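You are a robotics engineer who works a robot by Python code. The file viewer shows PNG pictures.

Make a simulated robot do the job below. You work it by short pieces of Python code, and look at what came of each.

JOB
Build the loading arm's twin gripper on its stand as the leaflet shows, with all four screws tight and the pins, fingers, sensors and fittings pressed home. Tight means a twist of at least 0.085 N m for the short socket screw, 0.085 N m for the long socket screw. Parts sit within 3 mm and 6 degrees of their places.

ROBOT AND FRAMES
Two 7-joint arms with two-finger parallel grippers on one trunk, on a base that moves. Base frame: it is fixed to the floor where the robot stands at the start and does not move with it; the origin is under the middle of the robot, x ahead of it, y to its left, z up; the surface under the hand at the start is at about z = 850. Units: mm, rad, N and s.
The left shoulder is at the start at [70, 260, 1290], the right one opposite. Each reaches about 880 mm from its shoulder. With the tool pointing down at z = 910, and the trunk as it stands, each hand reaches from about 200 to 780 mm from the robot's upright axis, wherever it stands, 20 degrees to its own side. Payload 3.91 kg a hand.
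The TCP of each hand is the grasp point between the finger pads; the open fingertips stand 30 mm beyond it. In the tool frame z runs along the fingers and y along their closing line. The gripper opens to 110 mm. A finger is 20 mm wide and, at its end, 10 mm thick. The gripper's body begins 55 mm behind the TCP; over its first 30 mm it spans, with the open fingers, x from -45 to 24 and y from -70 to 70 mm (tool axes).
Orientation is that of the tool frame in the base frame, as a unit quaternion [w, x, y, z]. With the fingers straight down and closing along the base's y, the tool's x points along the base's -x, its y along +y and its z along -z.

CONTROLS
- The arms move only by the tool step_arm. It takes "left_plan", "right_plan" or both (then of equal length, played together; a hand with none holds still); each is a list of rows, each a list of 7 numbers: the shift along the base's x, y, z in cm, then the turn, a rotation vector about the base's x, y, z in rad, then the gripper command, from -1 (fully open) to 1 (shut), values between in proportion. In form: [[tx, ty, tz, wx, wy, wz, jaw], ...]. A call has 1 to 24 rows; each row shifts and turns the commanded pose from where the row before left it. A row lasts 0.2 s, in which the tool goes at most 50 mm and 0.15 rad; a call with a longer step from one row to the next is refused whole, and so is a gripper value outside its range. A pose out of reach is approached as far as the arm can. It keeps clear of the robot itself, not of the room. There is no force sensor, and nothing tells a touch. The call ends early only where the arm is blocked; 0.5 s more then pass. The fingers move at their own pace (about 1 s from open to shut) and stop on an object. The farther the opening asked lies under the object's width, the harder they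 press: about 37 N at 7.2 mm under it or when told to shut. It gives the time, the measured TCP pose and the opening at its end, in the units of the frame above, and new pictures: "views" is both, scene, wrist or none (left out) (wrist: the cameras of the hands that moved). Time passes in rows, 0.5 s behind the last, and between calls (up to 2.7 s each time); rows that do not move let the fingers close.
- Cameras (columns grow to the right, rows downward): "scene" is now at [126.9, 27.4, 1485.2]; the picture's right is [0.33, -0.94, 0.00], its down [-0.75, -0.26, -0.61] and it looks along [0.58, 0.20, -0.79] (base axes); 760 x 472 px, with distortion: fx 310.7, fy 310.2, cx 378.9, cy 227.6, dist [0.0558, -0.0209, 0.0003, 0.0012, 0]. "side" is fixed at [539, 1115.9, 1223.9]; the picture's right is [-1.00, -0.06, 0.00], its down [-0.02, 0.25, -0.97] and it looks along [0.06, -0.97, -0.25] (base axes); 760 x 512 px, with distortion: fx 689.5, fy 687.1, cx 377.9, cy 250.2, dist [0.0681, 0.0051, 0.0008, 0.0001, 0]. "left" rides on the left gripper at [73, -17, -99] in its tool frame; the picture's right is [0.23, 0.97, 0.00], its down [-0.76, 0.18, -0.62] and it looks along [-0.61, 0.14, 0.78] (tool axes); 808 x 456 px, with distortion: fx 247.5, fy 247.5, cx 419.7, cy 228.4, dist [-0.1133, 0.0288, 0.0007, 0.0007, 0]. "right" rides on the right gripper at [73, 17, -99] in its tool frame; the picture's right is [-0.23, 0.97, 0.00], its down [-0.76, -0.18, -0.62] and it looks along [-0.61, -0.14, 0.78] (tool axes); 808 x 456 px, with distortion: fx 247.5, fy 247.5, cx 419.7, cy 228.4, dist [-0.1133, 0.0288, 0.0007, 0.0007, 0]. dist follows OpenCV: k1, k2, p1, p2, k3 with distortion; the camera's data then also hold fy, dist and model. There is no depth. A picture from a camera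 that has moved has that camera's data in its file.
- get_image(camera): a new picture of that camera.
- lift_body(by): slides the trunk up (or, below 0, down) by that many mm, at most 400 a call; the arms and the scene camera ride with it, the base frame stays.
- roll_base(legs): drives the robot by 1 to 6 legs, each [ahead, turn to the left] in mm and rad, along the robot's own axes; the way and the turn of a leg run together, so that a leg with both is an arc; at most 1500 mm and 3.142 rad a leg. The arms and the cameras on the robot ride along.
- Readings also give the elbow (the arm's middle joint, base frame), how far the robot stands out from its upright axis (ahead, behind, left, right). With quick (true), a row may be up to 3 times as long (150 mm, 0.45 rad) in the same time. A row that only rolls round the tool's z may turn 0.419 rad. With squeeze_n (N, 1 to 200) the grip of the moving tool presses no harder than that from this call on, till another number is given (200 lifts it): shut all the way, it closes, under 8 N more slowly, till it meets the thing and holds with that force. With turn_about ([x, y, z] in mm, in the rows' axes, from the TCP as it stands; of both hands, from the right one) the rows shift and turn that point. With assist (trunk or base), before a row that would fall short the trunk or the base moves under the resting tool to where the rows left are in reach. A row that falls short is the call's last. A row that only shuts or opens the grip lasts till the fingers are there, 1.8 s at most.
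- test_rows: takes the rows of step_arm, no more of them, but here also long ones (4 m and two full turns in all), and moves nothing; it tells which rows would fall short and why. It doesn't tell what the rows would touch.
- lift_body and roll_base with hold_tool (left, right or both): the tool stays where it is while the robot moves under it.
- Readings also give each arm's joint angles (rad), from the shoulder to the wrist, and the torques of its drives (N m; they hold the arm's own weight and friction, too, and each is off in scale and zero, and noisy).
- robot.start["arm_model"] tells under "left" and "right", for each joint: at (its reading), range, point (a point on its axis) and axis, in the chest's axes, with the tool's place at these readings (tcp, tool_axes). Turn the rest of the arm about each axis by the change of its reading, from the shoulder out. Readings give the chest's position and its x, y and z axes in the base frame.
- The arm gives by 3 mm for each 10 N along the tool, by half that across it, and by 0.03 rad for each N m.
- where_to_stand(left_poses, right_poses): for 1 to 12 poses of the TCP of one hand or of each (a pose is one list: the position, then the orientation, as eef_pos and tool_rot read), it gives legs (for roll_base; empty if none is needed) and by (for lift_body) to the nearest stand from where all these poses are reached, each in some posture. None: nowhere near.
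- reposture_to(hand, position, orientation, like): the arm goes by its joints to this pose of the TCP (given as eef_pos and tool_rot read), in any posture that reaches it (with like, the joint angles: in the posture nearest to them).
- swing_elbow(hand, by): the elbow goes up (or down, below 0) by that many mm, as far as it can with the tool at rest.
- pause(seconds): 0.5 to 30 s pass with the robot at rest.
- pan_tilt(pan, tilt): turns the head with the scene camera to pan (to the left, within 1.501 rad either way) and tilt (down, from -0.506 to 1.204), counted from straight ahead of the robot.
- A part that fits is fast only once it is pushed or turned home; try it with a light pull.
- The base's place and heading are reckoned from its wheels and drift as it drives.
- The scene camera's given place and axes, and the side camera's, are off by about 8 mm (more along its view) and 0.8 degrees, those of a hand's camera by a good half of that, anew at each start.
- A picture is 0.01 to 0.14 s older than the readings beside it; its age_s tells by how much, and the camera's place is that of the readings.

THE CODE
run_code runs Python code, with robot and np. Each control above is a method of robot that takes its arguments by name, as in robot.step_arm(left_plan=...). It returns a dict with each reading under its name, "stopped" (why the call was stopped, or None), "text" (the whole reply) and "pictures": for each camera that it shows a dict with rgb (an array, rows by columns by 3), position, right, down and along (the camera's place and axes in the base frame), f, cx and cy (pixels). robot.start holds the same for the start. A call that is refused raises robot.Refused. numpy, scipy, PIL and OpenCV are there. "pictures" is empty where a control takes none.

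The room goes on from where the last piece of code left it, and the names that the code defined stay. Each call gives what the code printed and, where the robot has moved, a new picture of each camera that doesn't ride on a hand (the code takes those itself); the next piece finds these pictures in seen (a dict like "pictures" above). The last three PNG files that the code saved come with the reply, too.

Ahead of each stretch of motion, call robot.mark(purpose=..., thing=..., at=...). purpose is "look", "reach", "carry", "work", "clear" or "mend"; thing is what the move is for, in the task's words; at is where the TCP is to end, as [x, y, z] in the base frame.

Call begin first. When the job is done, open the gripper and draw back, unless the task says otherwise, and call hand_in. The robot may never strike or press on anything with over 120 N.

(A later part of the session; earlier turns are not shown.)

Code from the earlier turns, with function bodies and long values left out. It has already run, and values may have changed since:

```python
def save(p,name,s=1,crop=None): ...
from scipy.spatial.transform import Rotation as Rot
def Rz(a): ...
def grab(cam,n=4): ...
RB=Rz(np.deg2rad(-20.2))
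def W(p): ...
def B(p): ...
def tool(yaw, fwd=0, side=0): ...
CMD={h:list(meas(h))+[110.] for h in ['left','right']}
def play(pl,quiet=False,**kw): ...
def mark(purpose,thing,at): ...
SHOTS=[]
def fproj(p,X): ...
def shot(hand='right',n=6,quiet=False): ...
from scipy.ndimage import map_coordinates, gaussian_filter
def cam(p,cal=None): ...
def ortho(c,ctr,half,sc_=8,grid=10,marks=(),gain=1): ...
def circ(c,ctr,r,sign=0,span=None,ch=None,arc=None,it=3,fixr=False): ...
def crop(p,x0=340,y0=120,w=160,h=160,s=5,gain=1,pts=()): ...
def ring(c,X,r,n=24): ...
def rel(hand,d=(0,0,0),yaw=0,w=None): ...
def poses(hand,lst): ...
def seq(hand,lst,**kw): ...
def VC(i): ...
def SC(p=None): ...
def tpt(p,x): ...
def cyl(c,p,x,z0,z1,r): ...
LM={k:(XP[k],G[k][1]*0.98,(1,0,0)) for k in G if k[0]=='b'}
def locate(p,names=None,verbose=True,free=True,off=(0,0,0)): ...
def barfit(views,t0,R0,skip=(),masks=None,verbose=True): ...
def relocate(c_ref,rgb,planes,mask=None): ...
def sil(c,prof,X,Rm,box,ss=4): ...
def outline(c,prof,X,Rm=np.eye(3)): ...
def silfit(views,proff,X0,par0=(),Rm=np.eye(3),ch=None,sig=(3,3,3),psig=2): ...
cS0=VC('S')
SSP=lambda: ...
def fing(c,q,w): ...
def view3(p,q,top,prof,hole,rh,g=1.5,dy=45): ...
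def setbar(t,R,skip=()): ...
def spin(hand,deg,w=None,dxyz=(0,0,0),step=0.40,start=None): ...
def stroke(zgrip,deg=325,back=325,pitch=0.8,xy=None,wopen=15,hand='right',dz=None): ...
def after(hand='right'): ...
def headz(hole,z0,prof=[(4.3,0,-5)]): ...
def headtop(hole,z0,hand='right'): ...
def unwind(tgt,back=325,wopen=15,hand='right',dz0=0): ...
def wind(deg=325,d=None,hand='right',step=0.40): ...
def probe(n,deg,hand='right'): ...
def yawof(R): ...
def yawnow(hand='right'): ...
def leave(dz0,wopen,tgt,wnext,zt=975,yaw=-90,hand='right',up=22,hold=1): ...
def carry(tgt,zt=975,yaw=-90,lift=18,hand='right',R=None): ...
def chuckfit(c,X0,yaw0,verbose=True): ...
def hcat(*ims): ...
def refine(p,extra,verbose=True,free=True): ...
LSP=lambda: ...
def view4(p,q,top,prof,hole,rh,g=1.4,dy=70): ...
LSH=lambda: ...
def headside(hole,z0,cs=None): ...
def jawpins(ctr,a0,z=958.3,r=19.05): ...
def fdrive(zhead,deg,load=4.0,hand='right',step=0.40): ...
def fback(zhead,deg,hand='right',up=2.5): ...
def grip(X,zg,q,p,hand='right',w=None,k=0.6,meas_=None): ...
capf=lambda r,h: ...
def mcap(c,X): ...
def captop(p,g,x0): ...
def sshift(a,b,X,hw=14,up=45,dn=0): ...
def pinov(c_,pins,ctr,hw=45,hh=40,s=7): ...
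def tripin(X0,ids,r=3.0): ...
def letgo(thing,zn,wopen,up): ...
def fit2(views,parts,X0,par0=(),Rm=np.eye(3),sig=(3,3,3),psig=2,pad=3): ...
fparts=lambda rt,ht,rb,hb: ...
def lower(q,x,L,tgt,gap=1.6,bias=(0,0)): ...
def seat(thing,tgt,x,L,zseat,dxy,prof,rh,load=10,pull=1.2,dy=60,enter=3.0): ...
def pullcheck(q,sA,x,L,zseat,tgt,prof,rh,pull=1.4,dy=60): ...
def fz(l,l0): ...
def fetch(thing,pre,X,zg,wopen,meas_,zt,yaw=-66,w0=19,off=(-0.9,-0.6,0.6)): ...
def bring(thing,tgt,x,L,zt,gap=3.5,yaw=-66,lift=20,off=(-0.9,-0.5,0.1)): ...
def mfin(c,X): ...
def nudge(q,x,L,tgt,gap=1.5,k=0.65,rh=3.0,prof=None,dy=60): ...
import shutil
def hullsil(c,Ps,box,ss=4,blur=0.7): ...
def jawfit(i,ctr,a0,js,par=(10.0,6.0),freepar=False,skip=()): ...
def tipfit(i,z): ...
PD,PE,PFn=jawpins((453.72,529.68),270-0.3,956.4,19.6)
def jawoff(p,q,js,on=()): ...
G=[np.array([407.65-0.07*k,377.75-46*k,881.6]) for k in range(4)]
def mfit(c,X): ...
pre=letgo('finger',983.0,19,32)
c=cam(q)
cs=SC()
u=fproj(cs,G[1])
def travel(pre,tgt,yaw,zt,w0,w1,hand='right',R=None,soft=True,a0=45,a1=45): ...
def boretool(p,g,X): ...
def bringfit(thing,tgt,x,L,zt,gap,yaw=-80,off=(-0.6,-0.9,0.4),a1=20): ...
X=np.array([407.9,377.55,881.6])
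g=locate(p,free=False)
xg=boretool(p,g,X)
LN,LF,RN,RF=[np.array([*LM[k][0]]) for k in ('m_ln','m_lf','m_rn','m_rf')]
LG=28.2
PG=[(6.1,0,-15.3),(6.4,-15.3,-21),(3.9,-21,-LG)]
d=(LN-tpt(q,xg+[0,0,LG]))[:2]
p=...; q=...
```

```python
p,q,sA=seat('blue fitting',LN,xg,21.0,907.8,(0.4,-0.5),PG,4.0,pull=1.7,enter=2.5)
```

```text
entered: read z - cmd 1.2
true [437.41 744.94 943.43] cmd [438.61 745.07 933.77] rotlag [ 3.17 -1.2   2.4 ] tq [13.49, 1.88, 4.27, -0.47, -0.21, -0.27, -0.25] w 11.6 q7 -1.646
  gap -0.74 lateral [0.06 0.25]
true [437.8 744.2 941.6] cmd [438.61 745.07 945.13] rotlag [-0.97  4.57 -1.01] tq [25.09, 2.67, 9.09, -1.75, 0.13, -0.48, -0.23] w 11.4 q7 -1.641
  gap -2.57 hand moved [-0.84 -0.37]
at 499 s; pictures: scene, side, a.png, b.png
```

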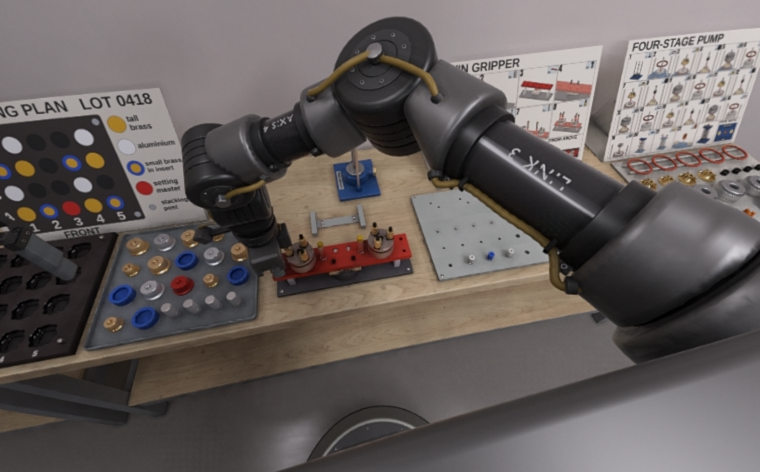

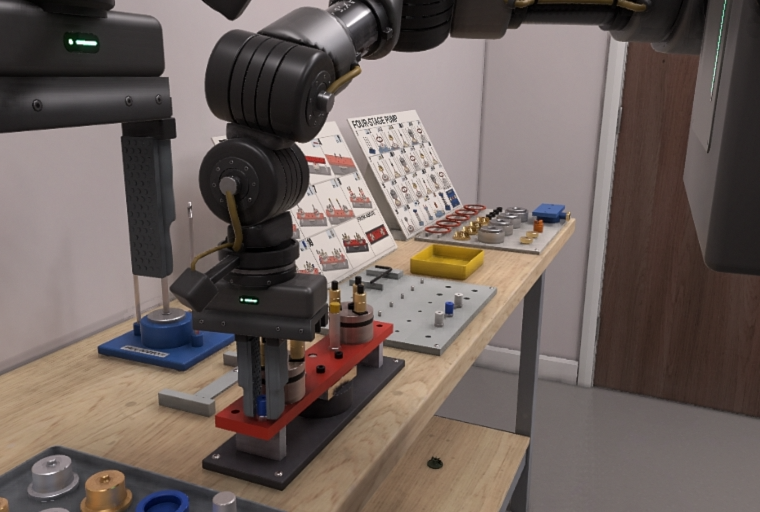

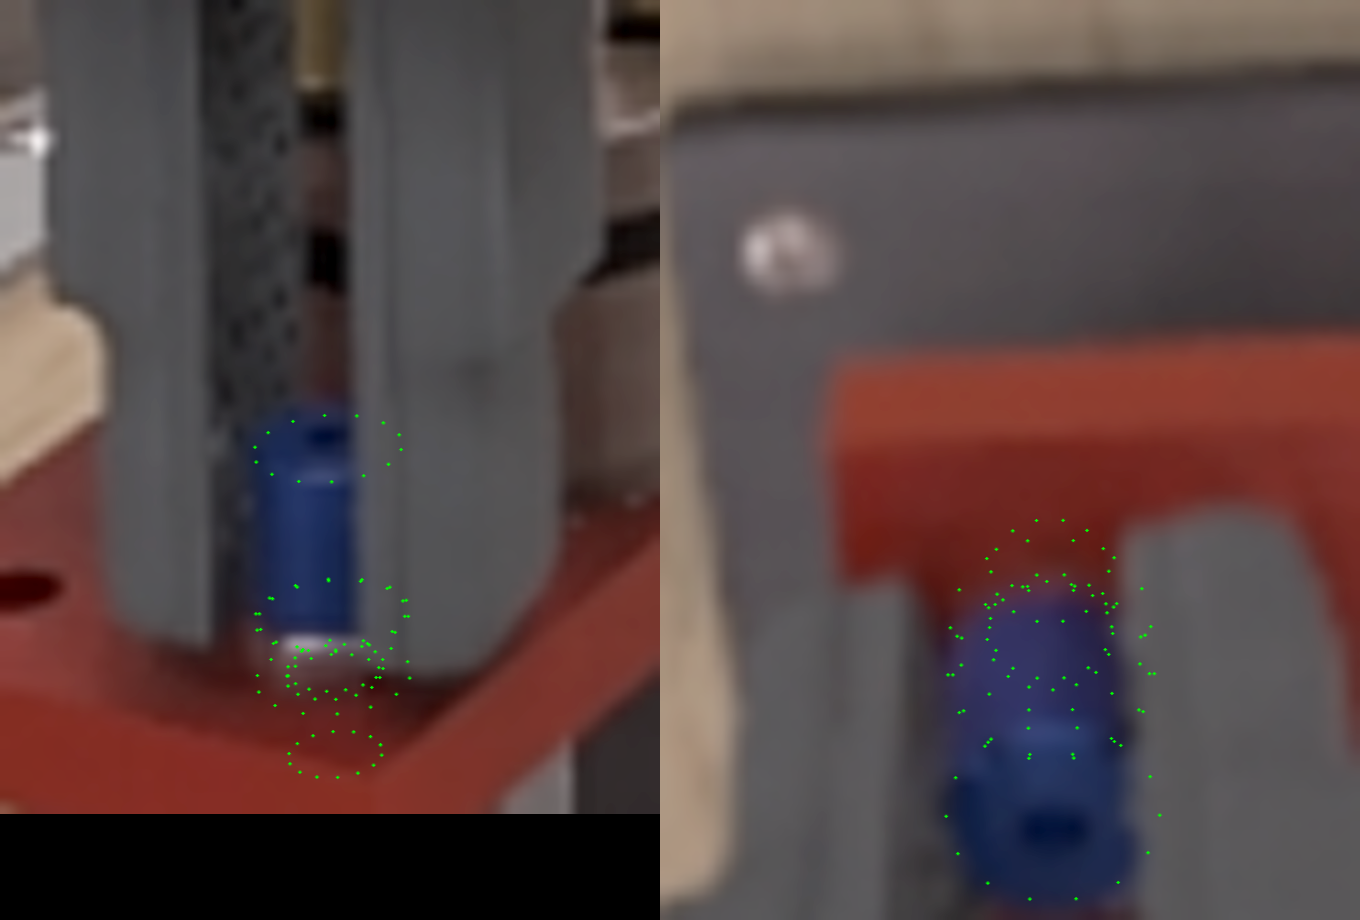

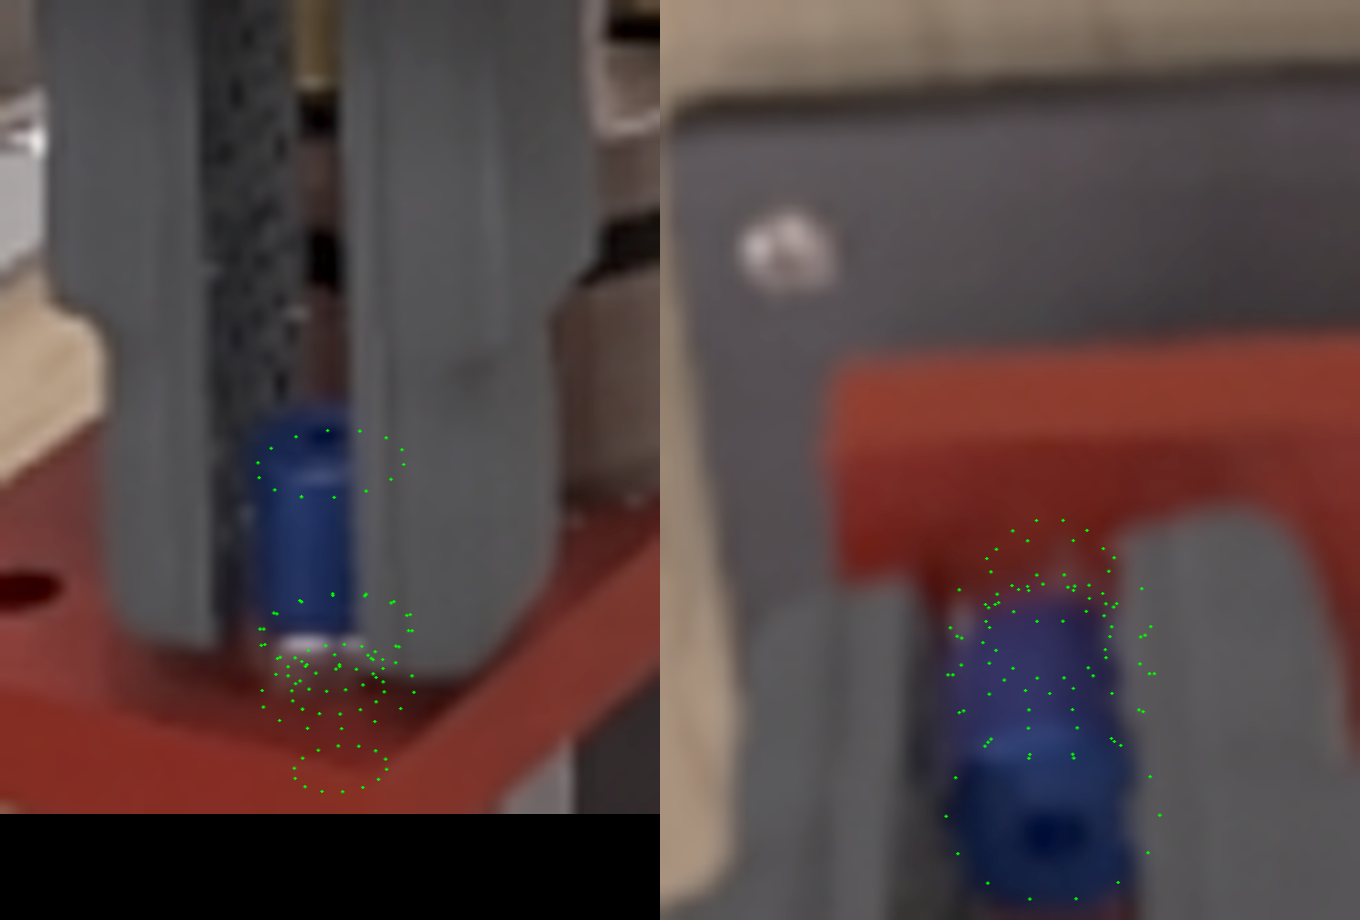

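```python
def letgo_high(thing,zn,wopen,ztop):
    T0=B(CMD['right'][0]); T1=np.array([T0[0],T0[1],zn]); mark('clear',thing,(*T1[:2],ztop)); h=ztop-zn
    return poses('right',[(T1,None,0),(T1,None,wopen),(None,None,wopen)]+[(T1+[0,0,h*s],None,wopen) for s in (0.1,0.3,0.62,1)])
def fetchfit(thing,pre,X,zt,key,off=(-1.6,-0.9,0.0),w0=18):
    LM.pop(key,None); mark('reach',thing,(*X[:2],898))
    travel(pre,np.array([*X[:2],898])-off,-80,zt,w0,21)
    p=shot(quiet=True); q=locate(p,verbose=False); X=mfit(cam(q),X); d=np.array([X[0],X[1]+0.2,898])-q['Tb']; print('  before shutting, off by',-d)
    seq('right',([rel('right',d*[0.6,0.8,0.5])] if np.linalg.norm(d[:2])>0.7 else [])+[(None,None,0)],quiet=True)
    p=shot(quiet=True); g=locate(p,free=False); x=boretool(p,g,X); print('  part in tool',x,(X-g['Tb'])@g['Rb'],'w',p['w'])
    save(crop(p,380,140,90,110,8,1.3,outline(cam(g),PG[:1],tpt(g,x))+[ring(cam(g),tpt(g,x),1.6,10)]),'b.png')
    assert 10.8<p['w']<13
    x[1]=-0.1; return p,g,x
pre=letgo_high('blue fitting',942.5,18,1013)
p,g,xg=fetchfit('blue fitting',pre,G[2],1020,'blue2')
p,q=bringfit('blue fitting',RN,xg,LG,975,gap=6,off=(-0.9,-0.3,0.2),a1=40)
save(view4(p,q,xg,PG,RN,4.0,dy=60),'a.png'); save(p,'c.png')
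```

```text
right B=[408.79 287.43 900.  ] err=[-0.32  0.78  2.  ] rot=[ 1.73 -1.    1.06] w=21.3 q=[ 1.61  0.87 -2.15  2.01 -1.05 -0.2  -2.18]
  bore (array([407.53, 285.2 , 881.6 ]), np.float64(1.5166932624689073), np.float64(0.21885639629422354)) rim (array([407.62, 285.53, 881.6 ]), np.float64(6.099999652782771), np.float64(0.08400739254943852))
  before shutting, off by [0.98 1.3  1.56]
  true [408.31 285.57 898.25] true-cmd [-0.21 -0.04  1.03] corr [-0.55  0.07 -0.13  1.39  2.71  0.78] n 6 ['white1', 't_ss2', 't_d1', 't_d3', 't_d4', 't_ls1'] rms 0.21
  part in tool [-0.13 -0.29 16.65] [-0.28 -0.82 16.65] w 11.6
right B=[438.33 480.83 957.7 ] err=[ 0.03 -0.52 -0.75] rot=[ 1.73 -1.   -1.76] w=11.6 q=[ 1.69  0.37 -2.01  1.95 -1.16 -0.04 -1.71]
  true [437.56 480.89 958.11] true-cmd [-0.74 -0.46 -0.34] corr [ 0.52  0.38  0.24 -0.02  0.1  -0.14] n 1 ['t_d2'] rms 0.01
  offset [ 0.24 -0.08  5.46]
at 509 s; pictures: scene, side, b.png, a.png, c.png
```

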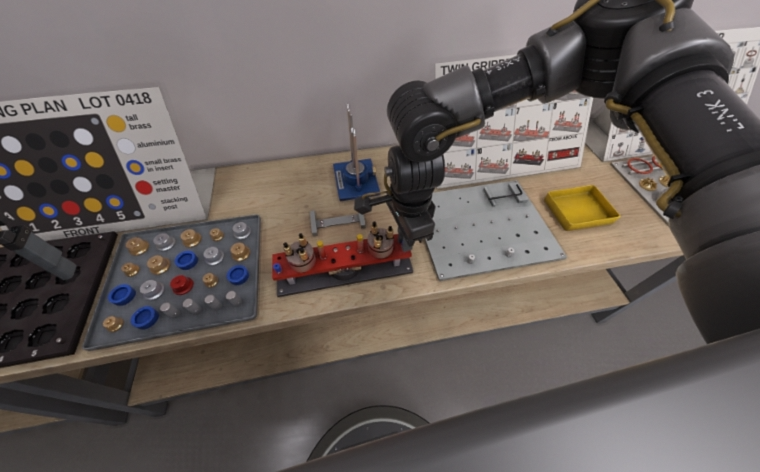

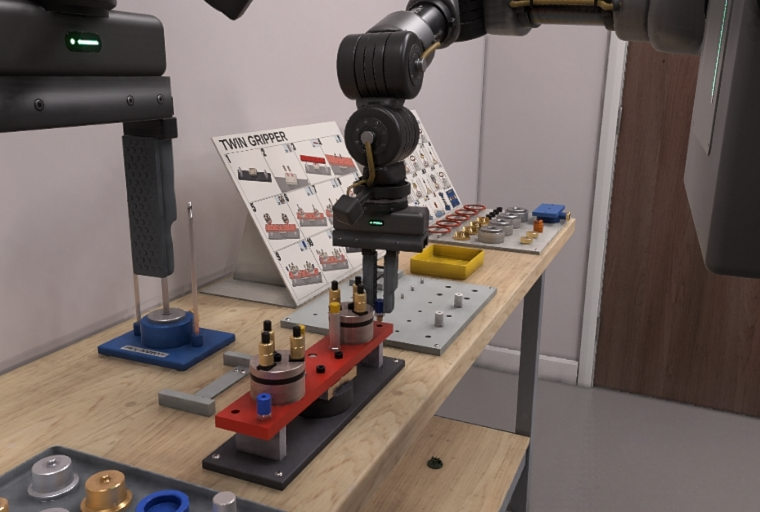

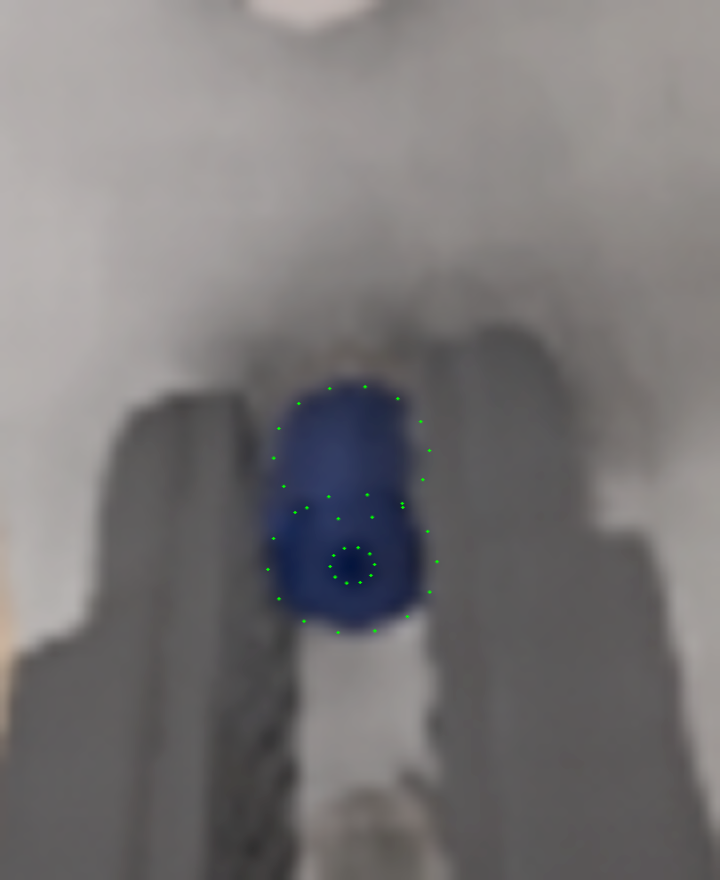

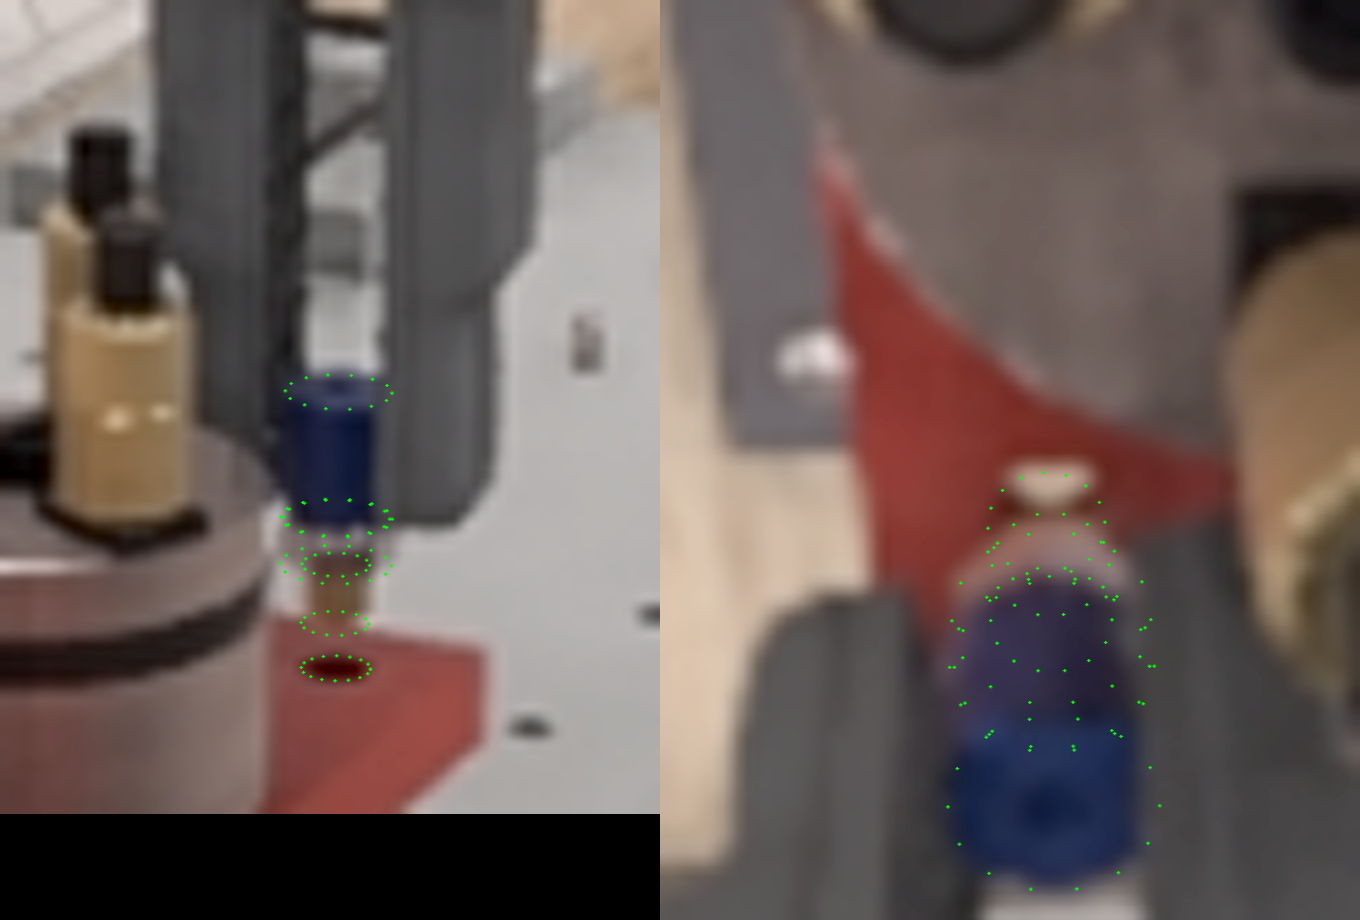

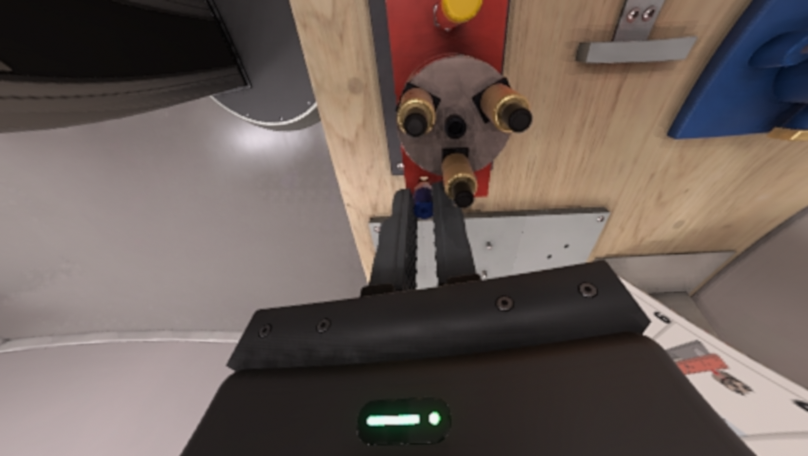

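```python
def refcheck(p,q,hole):
    c=cam(q); C=(453.72,529.68)
    print('rim',circ(c,(*C,943.8),27,sign=0,ch=(1,-1,0),arc=(185,250),fixr=True,span=2), circ(c,(*C,943.8),27,sign=0,ch=(1,-1,0),arc=(50,130),fixr=True,span=2),circ(c,(*C,943.8),27,sign=0,ch=(1,-1,0),span=2))
    print('head',silfit([c],lambda:[(4.4,0,-5.4)],(*C,949.2),(),sig=(3,3,0.003)))
    for X in (PD,PE,PFn): print('tip',X[:2],silfit([c],lambda:[(3.55,0,-8)],(*X[:2],978.0),(),ch=(1,0,0),sig=(3,3,0.003))[0][:2]-X[:2])
    print('hole',circ(c,hole,4,sign=0,ch=(0,1,0),arc=(50,130),fixr=True,span=1.5)[0]-hole)
refcheck(p,q,RN)
save(ortho(cam(q),(445,490,907.8),25,14,grid=5,marks=[(*RN[:2],4),(*RF[:2],4)],gain=1.3),'a.png')
```

```text
rim (array([453.72, 529.98, 943.8 ]), np.float64(27.000012484064634), np.float64(0.46067171150115044)) (array([454.36, 529.31, 943.8 ]), np.float64(26.999958424815084), np.float64(0.20349906668131787)) (array([454.03, 529.54, 943.8 ]), np.float64(26.919798512863743), np.float64(0.40461851223601214))
head (array([453.78, 528.84, 949.2 ]), array([], dtype=float64), np.float64(5.595011560245158))
tip [453.62 510.08] [0.42 0.09]
tip [470.75 539.39] [ 0.37 -0.21]
tip [436.8  539.57] [ 0.43 -0.43]
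hole [0.25 0.64 0.  ]
at 509 s; pictures: a.png
```

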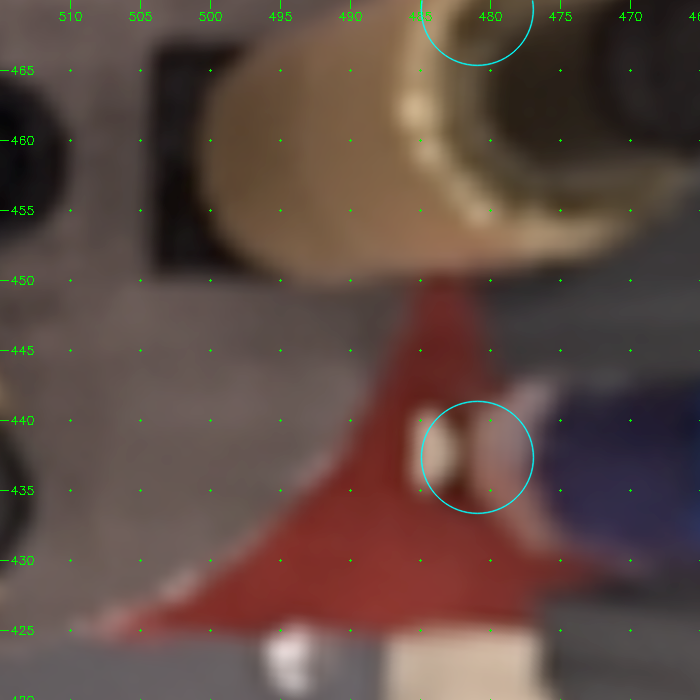

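```python
def bodyshift(q):
    c=cam(q); C=np.array([453.72,529.68]); e=[circ(c,(*C,943.8),27,sign=0,ch=(1,-1,0),span=2)[0][:2]-C]
    for X in (PD,PE,PFn):
        e.append(silfit([c],lambda:[(3.55,0,-8)],(*X[:2],978.0),(),ch=(1,0,0),sig=(3,3,0.003))[0][:2]-X[:2])
    print('  seen shifts',np.round(e,2).tolist()); return np.median(e,0)
LM.pop('m_rn')
seq('right',[rel('right',(0.05,0.25,-3.9))],quiet=True)
p=shot(quiet=True); q=locate(p); e=bodyshift(q)+[0,0.3]; o=tpt(q,xg+[0,0,LG])-RN; print('offset',o[:2]-e,o[2])
save(view4(p,q,xg,PG,RN,4.0,dy=60),'a.png')
```

```text
true [438.54 481.02 954.51] true-cmd [ 0.19 -0.58 -0.04] corr [ 0.95  0.86  0.29 -0.02 -0.31  0.3 ] n 2 ['t_d1', 't_d2'] rms 0.09
  seen shifts [[0.65, -0.18], [0.58, 0.3], [0.53, -0.23], [0.79, -0.45]]
offset [ 0.6  -0.08] 1.8559923403323637
at 509 s; pictures: scene, side, a.png
```

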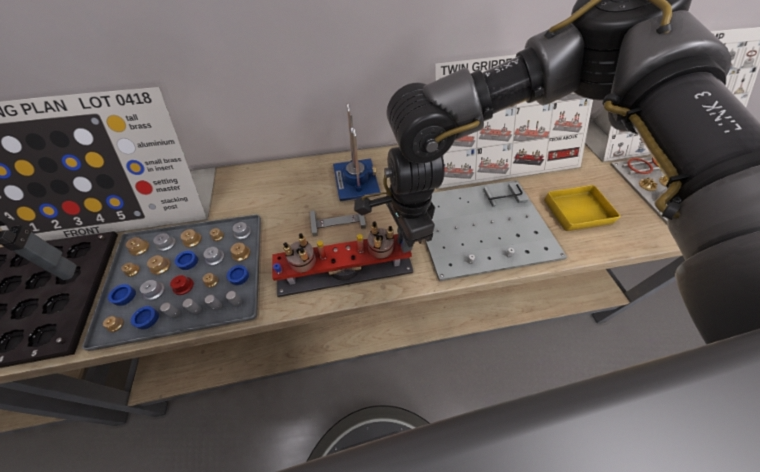

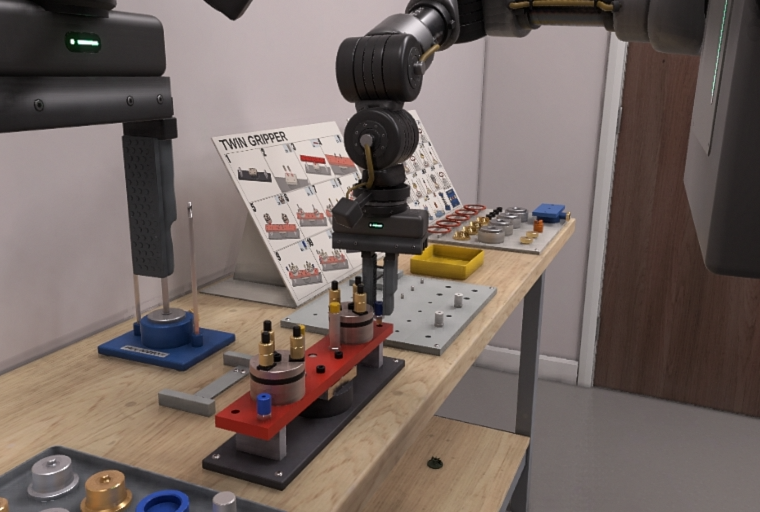

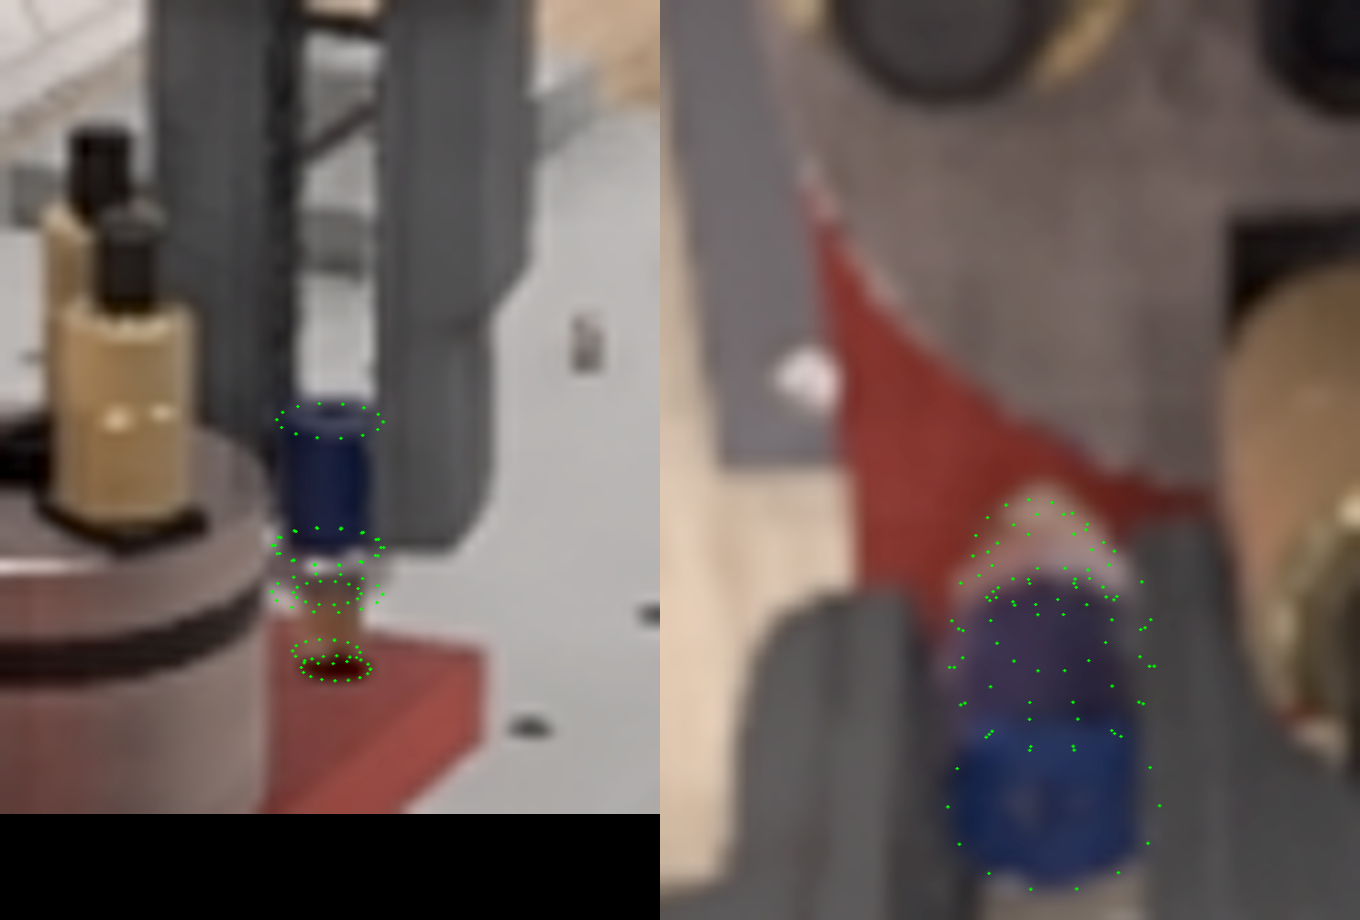

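```python
p,q,sA=seat('blue fitting',RN,xg,21.0,907.8,(-0.35,0.3),PG,4.0,pull=1.3,enter=2.5)
```

```text
entered: read z - cmd 0.3
true [437.14 481.7  943.1 ] cmd [438.   481.9  935.05] rotlag [-0.9  -5.14  3.44] tq [13.71, -1.1, 5.32, -0.02, 1.33, -0.38, -0.16] w 11.5 q7 -1.738
  gap -2.35 lateral [-0.09  0.63]
true [437.28 481.05 942.85] cmd [438.  481.9 944.4] rotlag [1.51 0.49 0.73] tq [23.5, 0.52, 10.09, 0.94, 0.43, -0.42, -0.19] w 11.0 q7 -1.73
  gap -2.60 hand moved [-0.57  0.05]
at 513 s; pictures: scene, side, a.png, b.png
```

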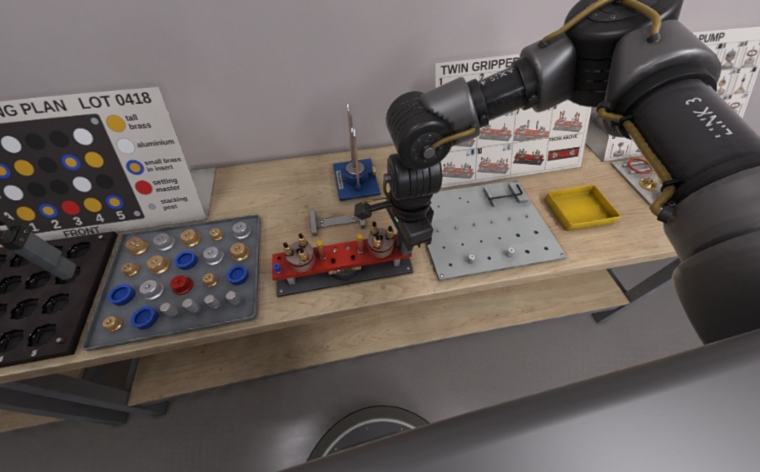

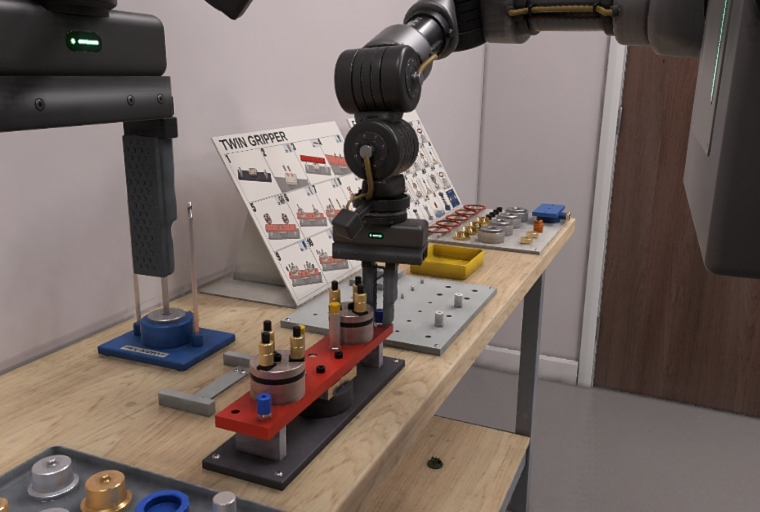

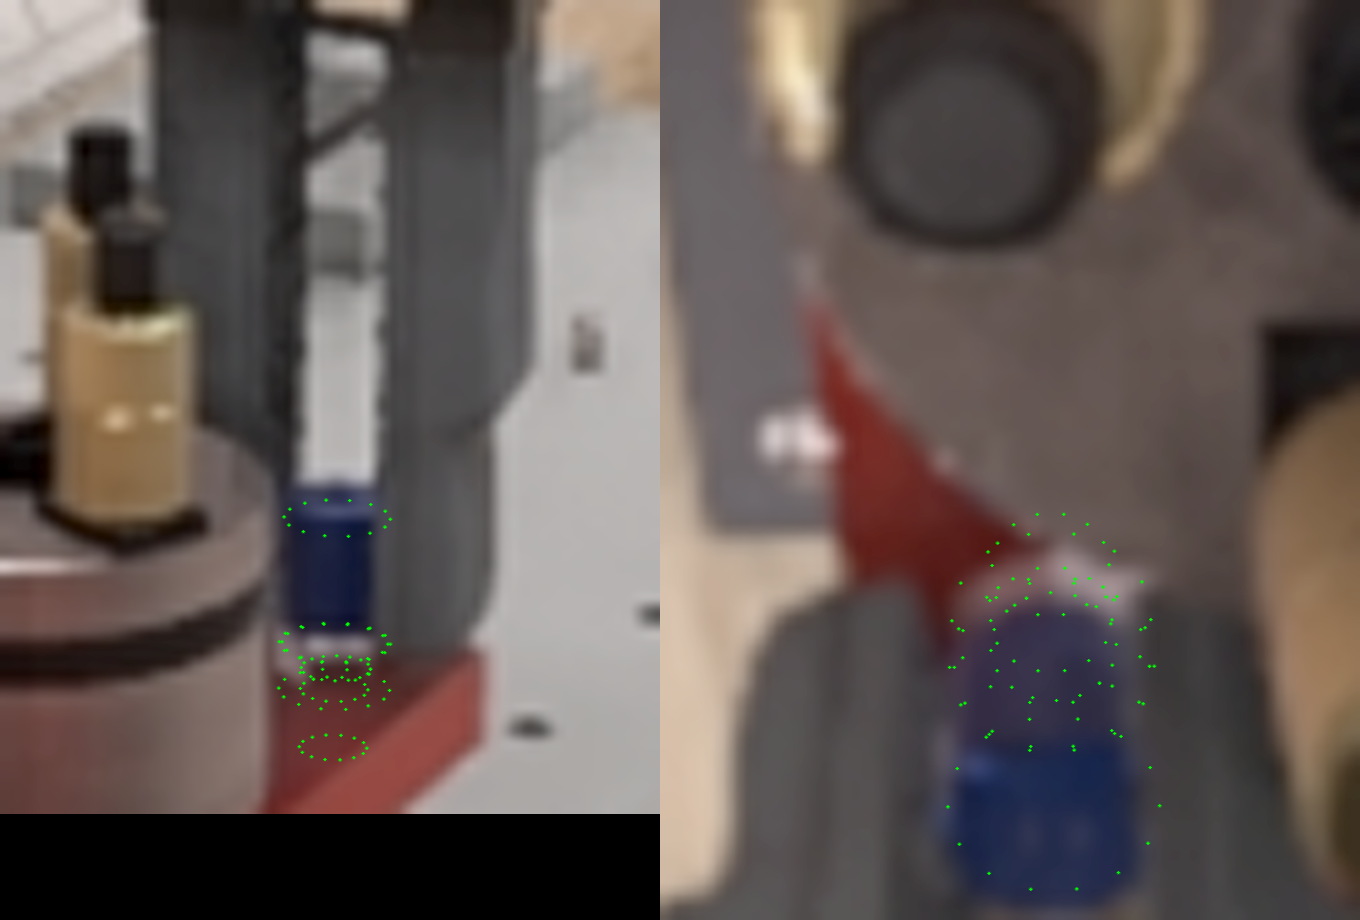

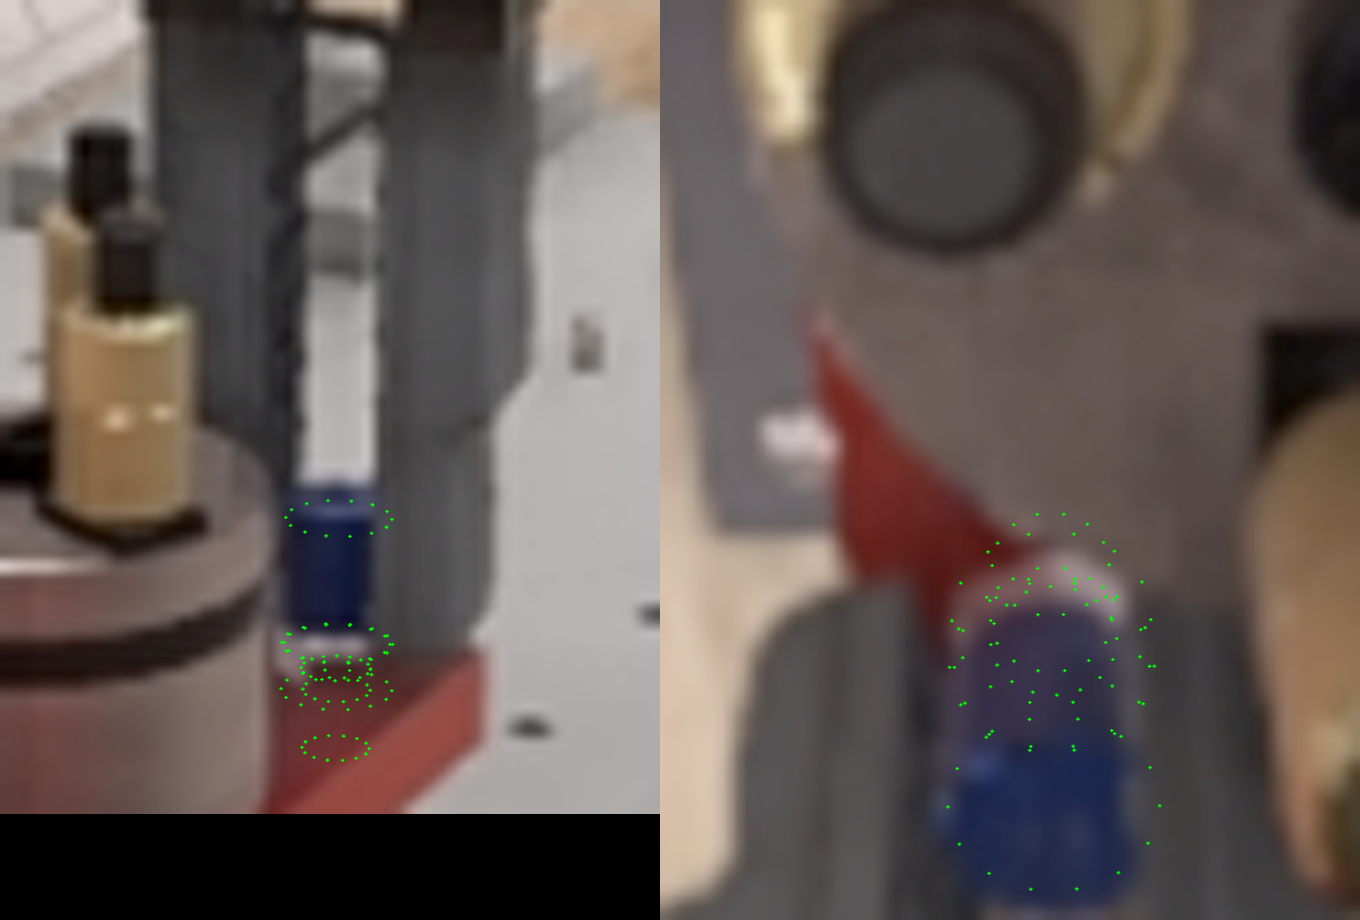

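```python
pre=letgo('blue fitting',942.6,18,25)
p,g,xg=fetchfit('white fitting',pre,G[1],972,'white1',off=(-1.0,-0.5,0.5))
p,q=bringfit('white fitting',LF,xg,LG,1040,gap=6,off=(-1.0,-0.5,0.0))
save(view4(p,q,xg,PG,LF,4.0,dy=60),'a.png'); save(p,'c.png')
```

```text
right B=[408.37 332.89 898.3 ] err=[-0.21  0.64  0.8 ] rot=[ 0.74 -2.73 -1.76] w=21.1 q=[ 1.57  0.75 -2.11  2.02 -1.07 -0.23 -2.05]
  bore (array([407.77, 331.42, 881.6 ]), np.float64(1.70319610817784), np.float64(0.1284206298242675)) rim (array([407.53, 331.7 , 881.6 ]), np.float64(6.1002377237539145), np.float64(0.3861777275119653))
  before shutting, off by [ 0.63  0.78 -1.03]
  true [408.13 333.12 897.6 ] true-cmd [-0.07  1.5  -0.42] corr [-0.62 -0.49 -0.41 -0.72 -0.46  2.06] n 7  rms 0.12
  part in tool [-1.64  0.06 15.99] [-1.62 -0.65 16.  ] w 11.7
right B=[469.73 748.22 958.8 ] err=[-0.35  1.19  0.81] rot=[ 1.73 -1.   -1.76] w=11.7 q=[ 1.65 -0.37 -2.05  1.09 -1.15  0.3  -1.76]
no landmarks [469.86 747.89 958.59]
  offset [0.79 1.43 6.59]
at 521 s; pictures: scene, side, b.png, a.png, c.png
```

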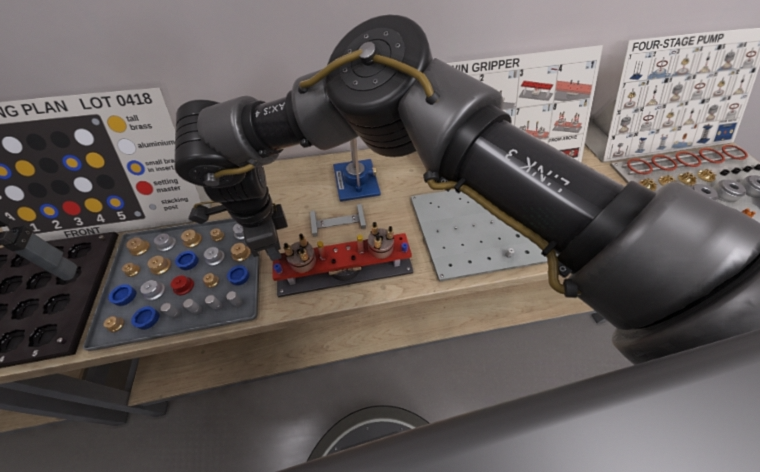

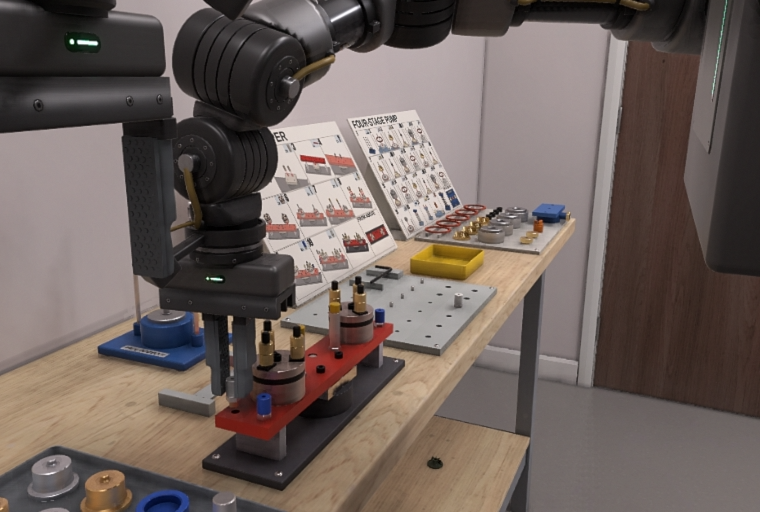

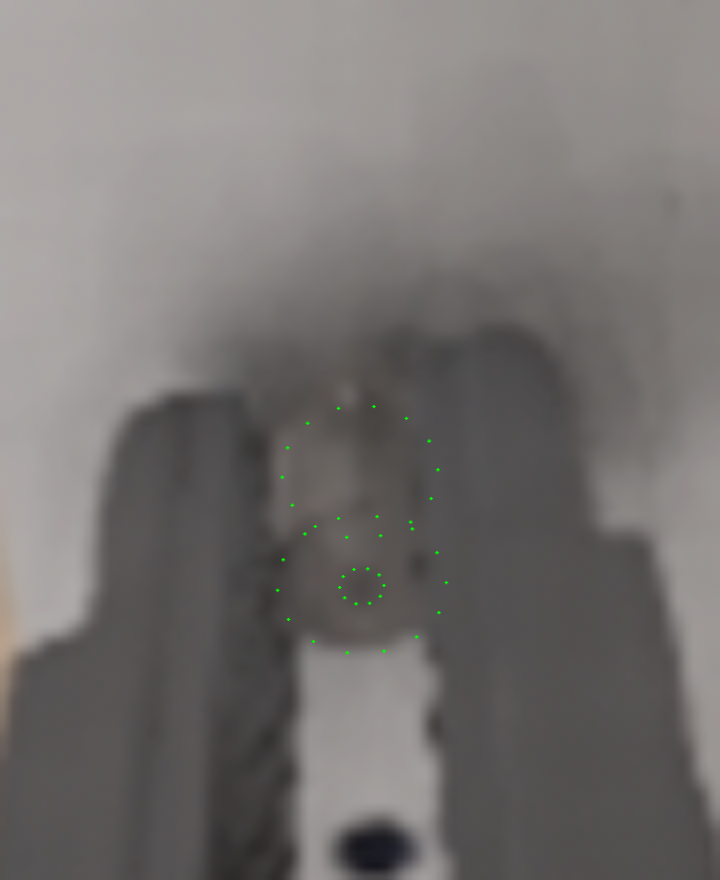

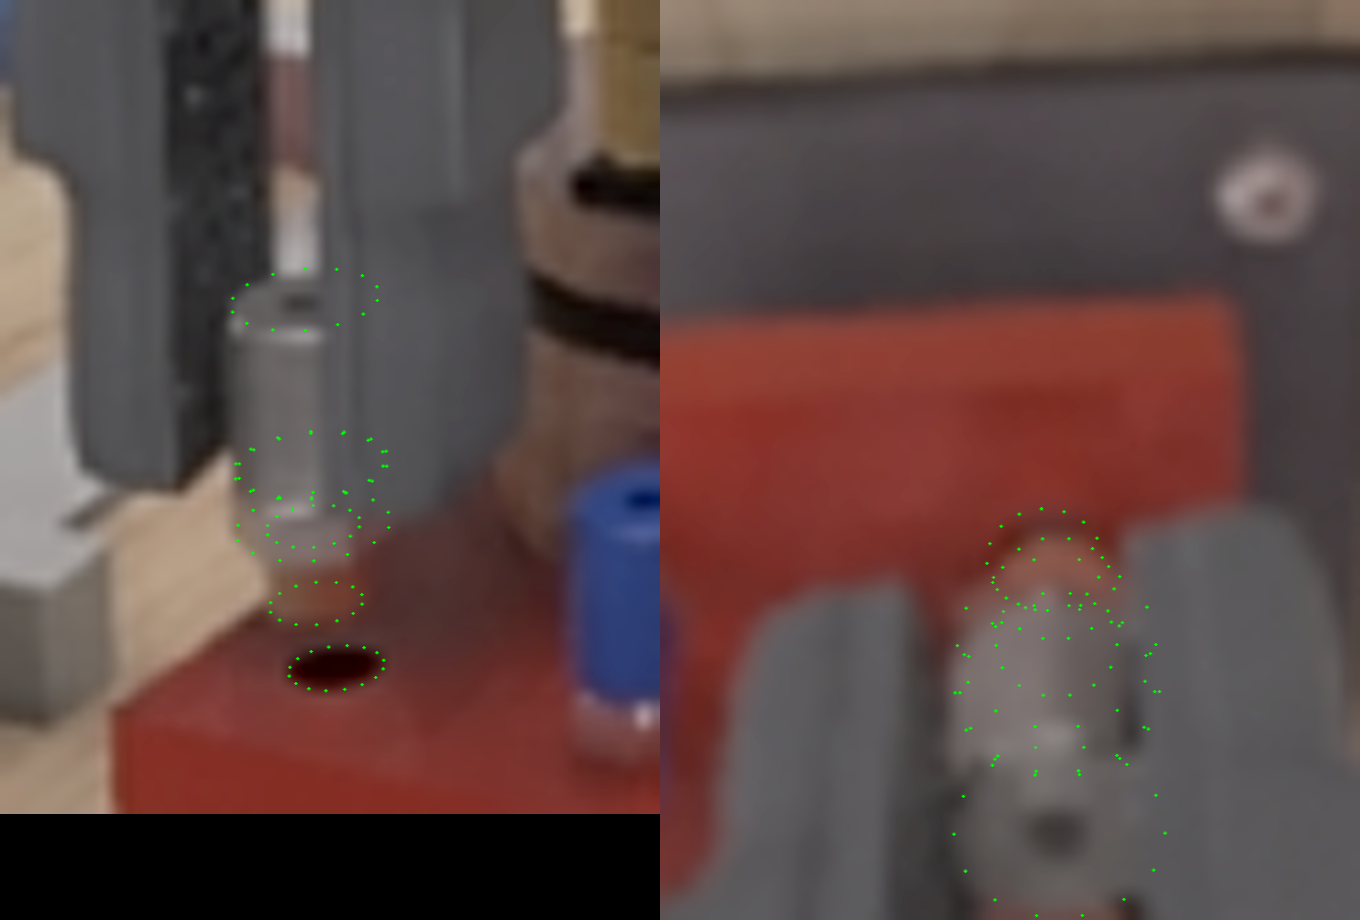

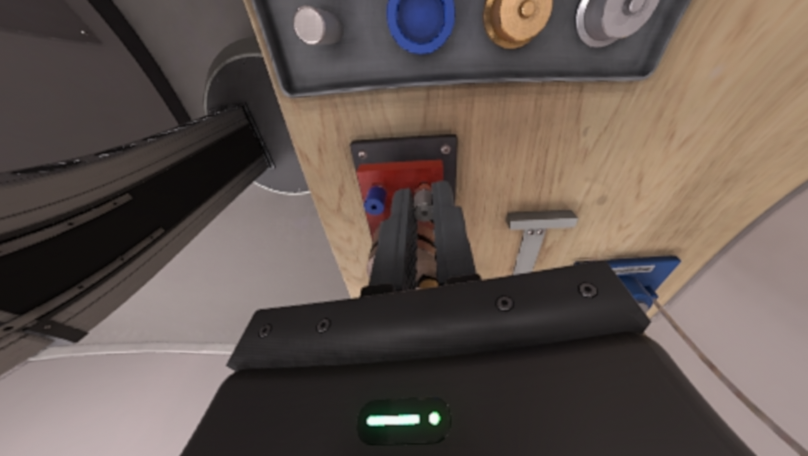

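```python
def edge(c,axis,pos,rng,z=907.8,ch=(1,-1,0)):
    img=c['rgb'].astype(float)@np.array(ch,float); out=[]
    for t in np.linspace(*rng,7):
        s=np.arange(pos-3,pos+3,0.05); P_=np.c_[s,np.full_like(s,t),np.full_like(s,z)] if axis==0 else np.c_[np.full_like(s,t),s,np.full_like(s,z)]
        uv=fproj(c,P_); g=np.abs(np.gradient(gaussian_filter(map_coordinates(img,[uv[:,1],uv[:,0]],order=3),5))); out.append(s[g.argmax()])
    return np.median(out)
def leftref(q,zt=929.1):
    c=cam(q); X=np.array([*LN[:2],zt])
    print('  bore',circ(c,X,1.6,sign=1,span=1.0,ch=(0,0,1))[0]-X,'blue',silfit([c],lambda:[(6.1,0,-15.3)],X,(),ch=(-1,0,1),sig=(3,3,0.003))[0]-X,'edges u',edge(c,0,481.3,(752,759)),edge(c,0,425.3,(752,759)),'v',edge(c,1,762,(445,462),z=895.8))
i0=[s['id'] for s in SHOTS if s['Tb'][1]>740 and s['Tb'][0]<445 and s['hand']=='right' and s['id']>150]
for i in i0: c_=VC(i); print(i,'edges u',edge(c_,0,481.3,(752,759)),edge(c_,0,425.3,(752,759)),'v',edge(c_,1,762,(445,462),z=895.8))
leftref(q)
save(hcat(ortho(VC(i0[0]),(453,752,907.8),(36,22),10,grid=5,marks=[(*LF[:2],4)],gain=1.3),ortho(cam(q),(453,752,907.8),(36,22),10,grid=5,marks=[(*LF[:2],4)],gain=1.3)),'a.png')
```

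```text
161 edges u 482.650000000001 424.4000000000005 v 759.4499999999996
162 edges u 482.50000000000097 424.25000000000045 v 759.5499999999995
163 edges u 482.2500000000009 424.30000000000047 v 759.5499999999995
164 edges u 482.00000000000085 424.70000000000056 v 759.4999999999995
  bore [ 0.3  -1.52  0.  ] blue [ 0.05 -1.21  0.  ] edges u 483.1000000000011 424.8500000000006 v 759.4499999999996
at 521 s; pictures: a.png
```

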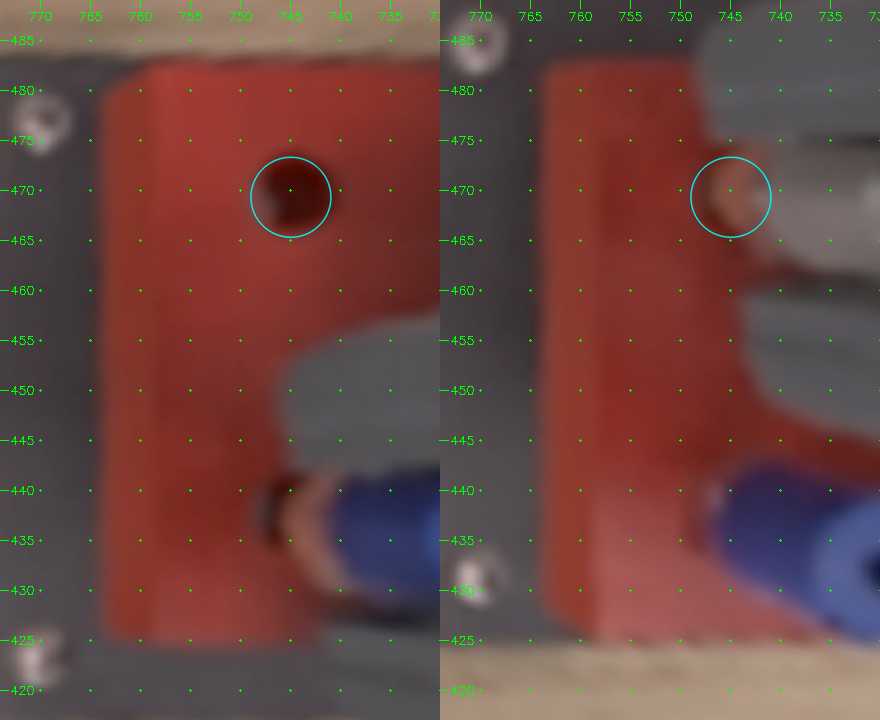

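```python
cs=SC(grab('side',10))
ims=[]
for H in (LN,RN):
    u=fproj(cs,H); X=H+[0,0,21.3]
    Xn,par,e=silfit([cs],lambda h:[(6.1,0,-h)],X,(15.3,),ch=(-1,0,1),sig=(0.3,0.3,3)); print(Xn,par)
    ims.append(crop(cs,int(u[0])-16,int(u[1])-30,32,42,16,1.3,outline(cs,[(6.1,0,-15.3),(6.6,-21.3,-21.3)],X)))
    ims.append(crop(cs,int(u[0])-16,int(u[1])-30,32,42,16,1.3))
save(np.vstack([hcat(*ims[:2]),hcat(*ims[2:])]),'a.png')
for X in (G[0],G[2]): print(silfit([cS0],lambda h:[(6.1,0,-h)],X,(15.3,),ch=(-1,0,1),sig=(0.3,0.3,3)))
```

```text
[437.65 744.34 930.14] [15.74]
[436.35 480.69 929.63] [15.15]
(array([407.26, 377.59, 882.25]), array([14.93]), np.float64(7.196268581636608))
(array([407.42, 285.69, 881.97]), array([15.1]), np.float64(4.826099750240455))
at 521 s; pictures: a.png
```

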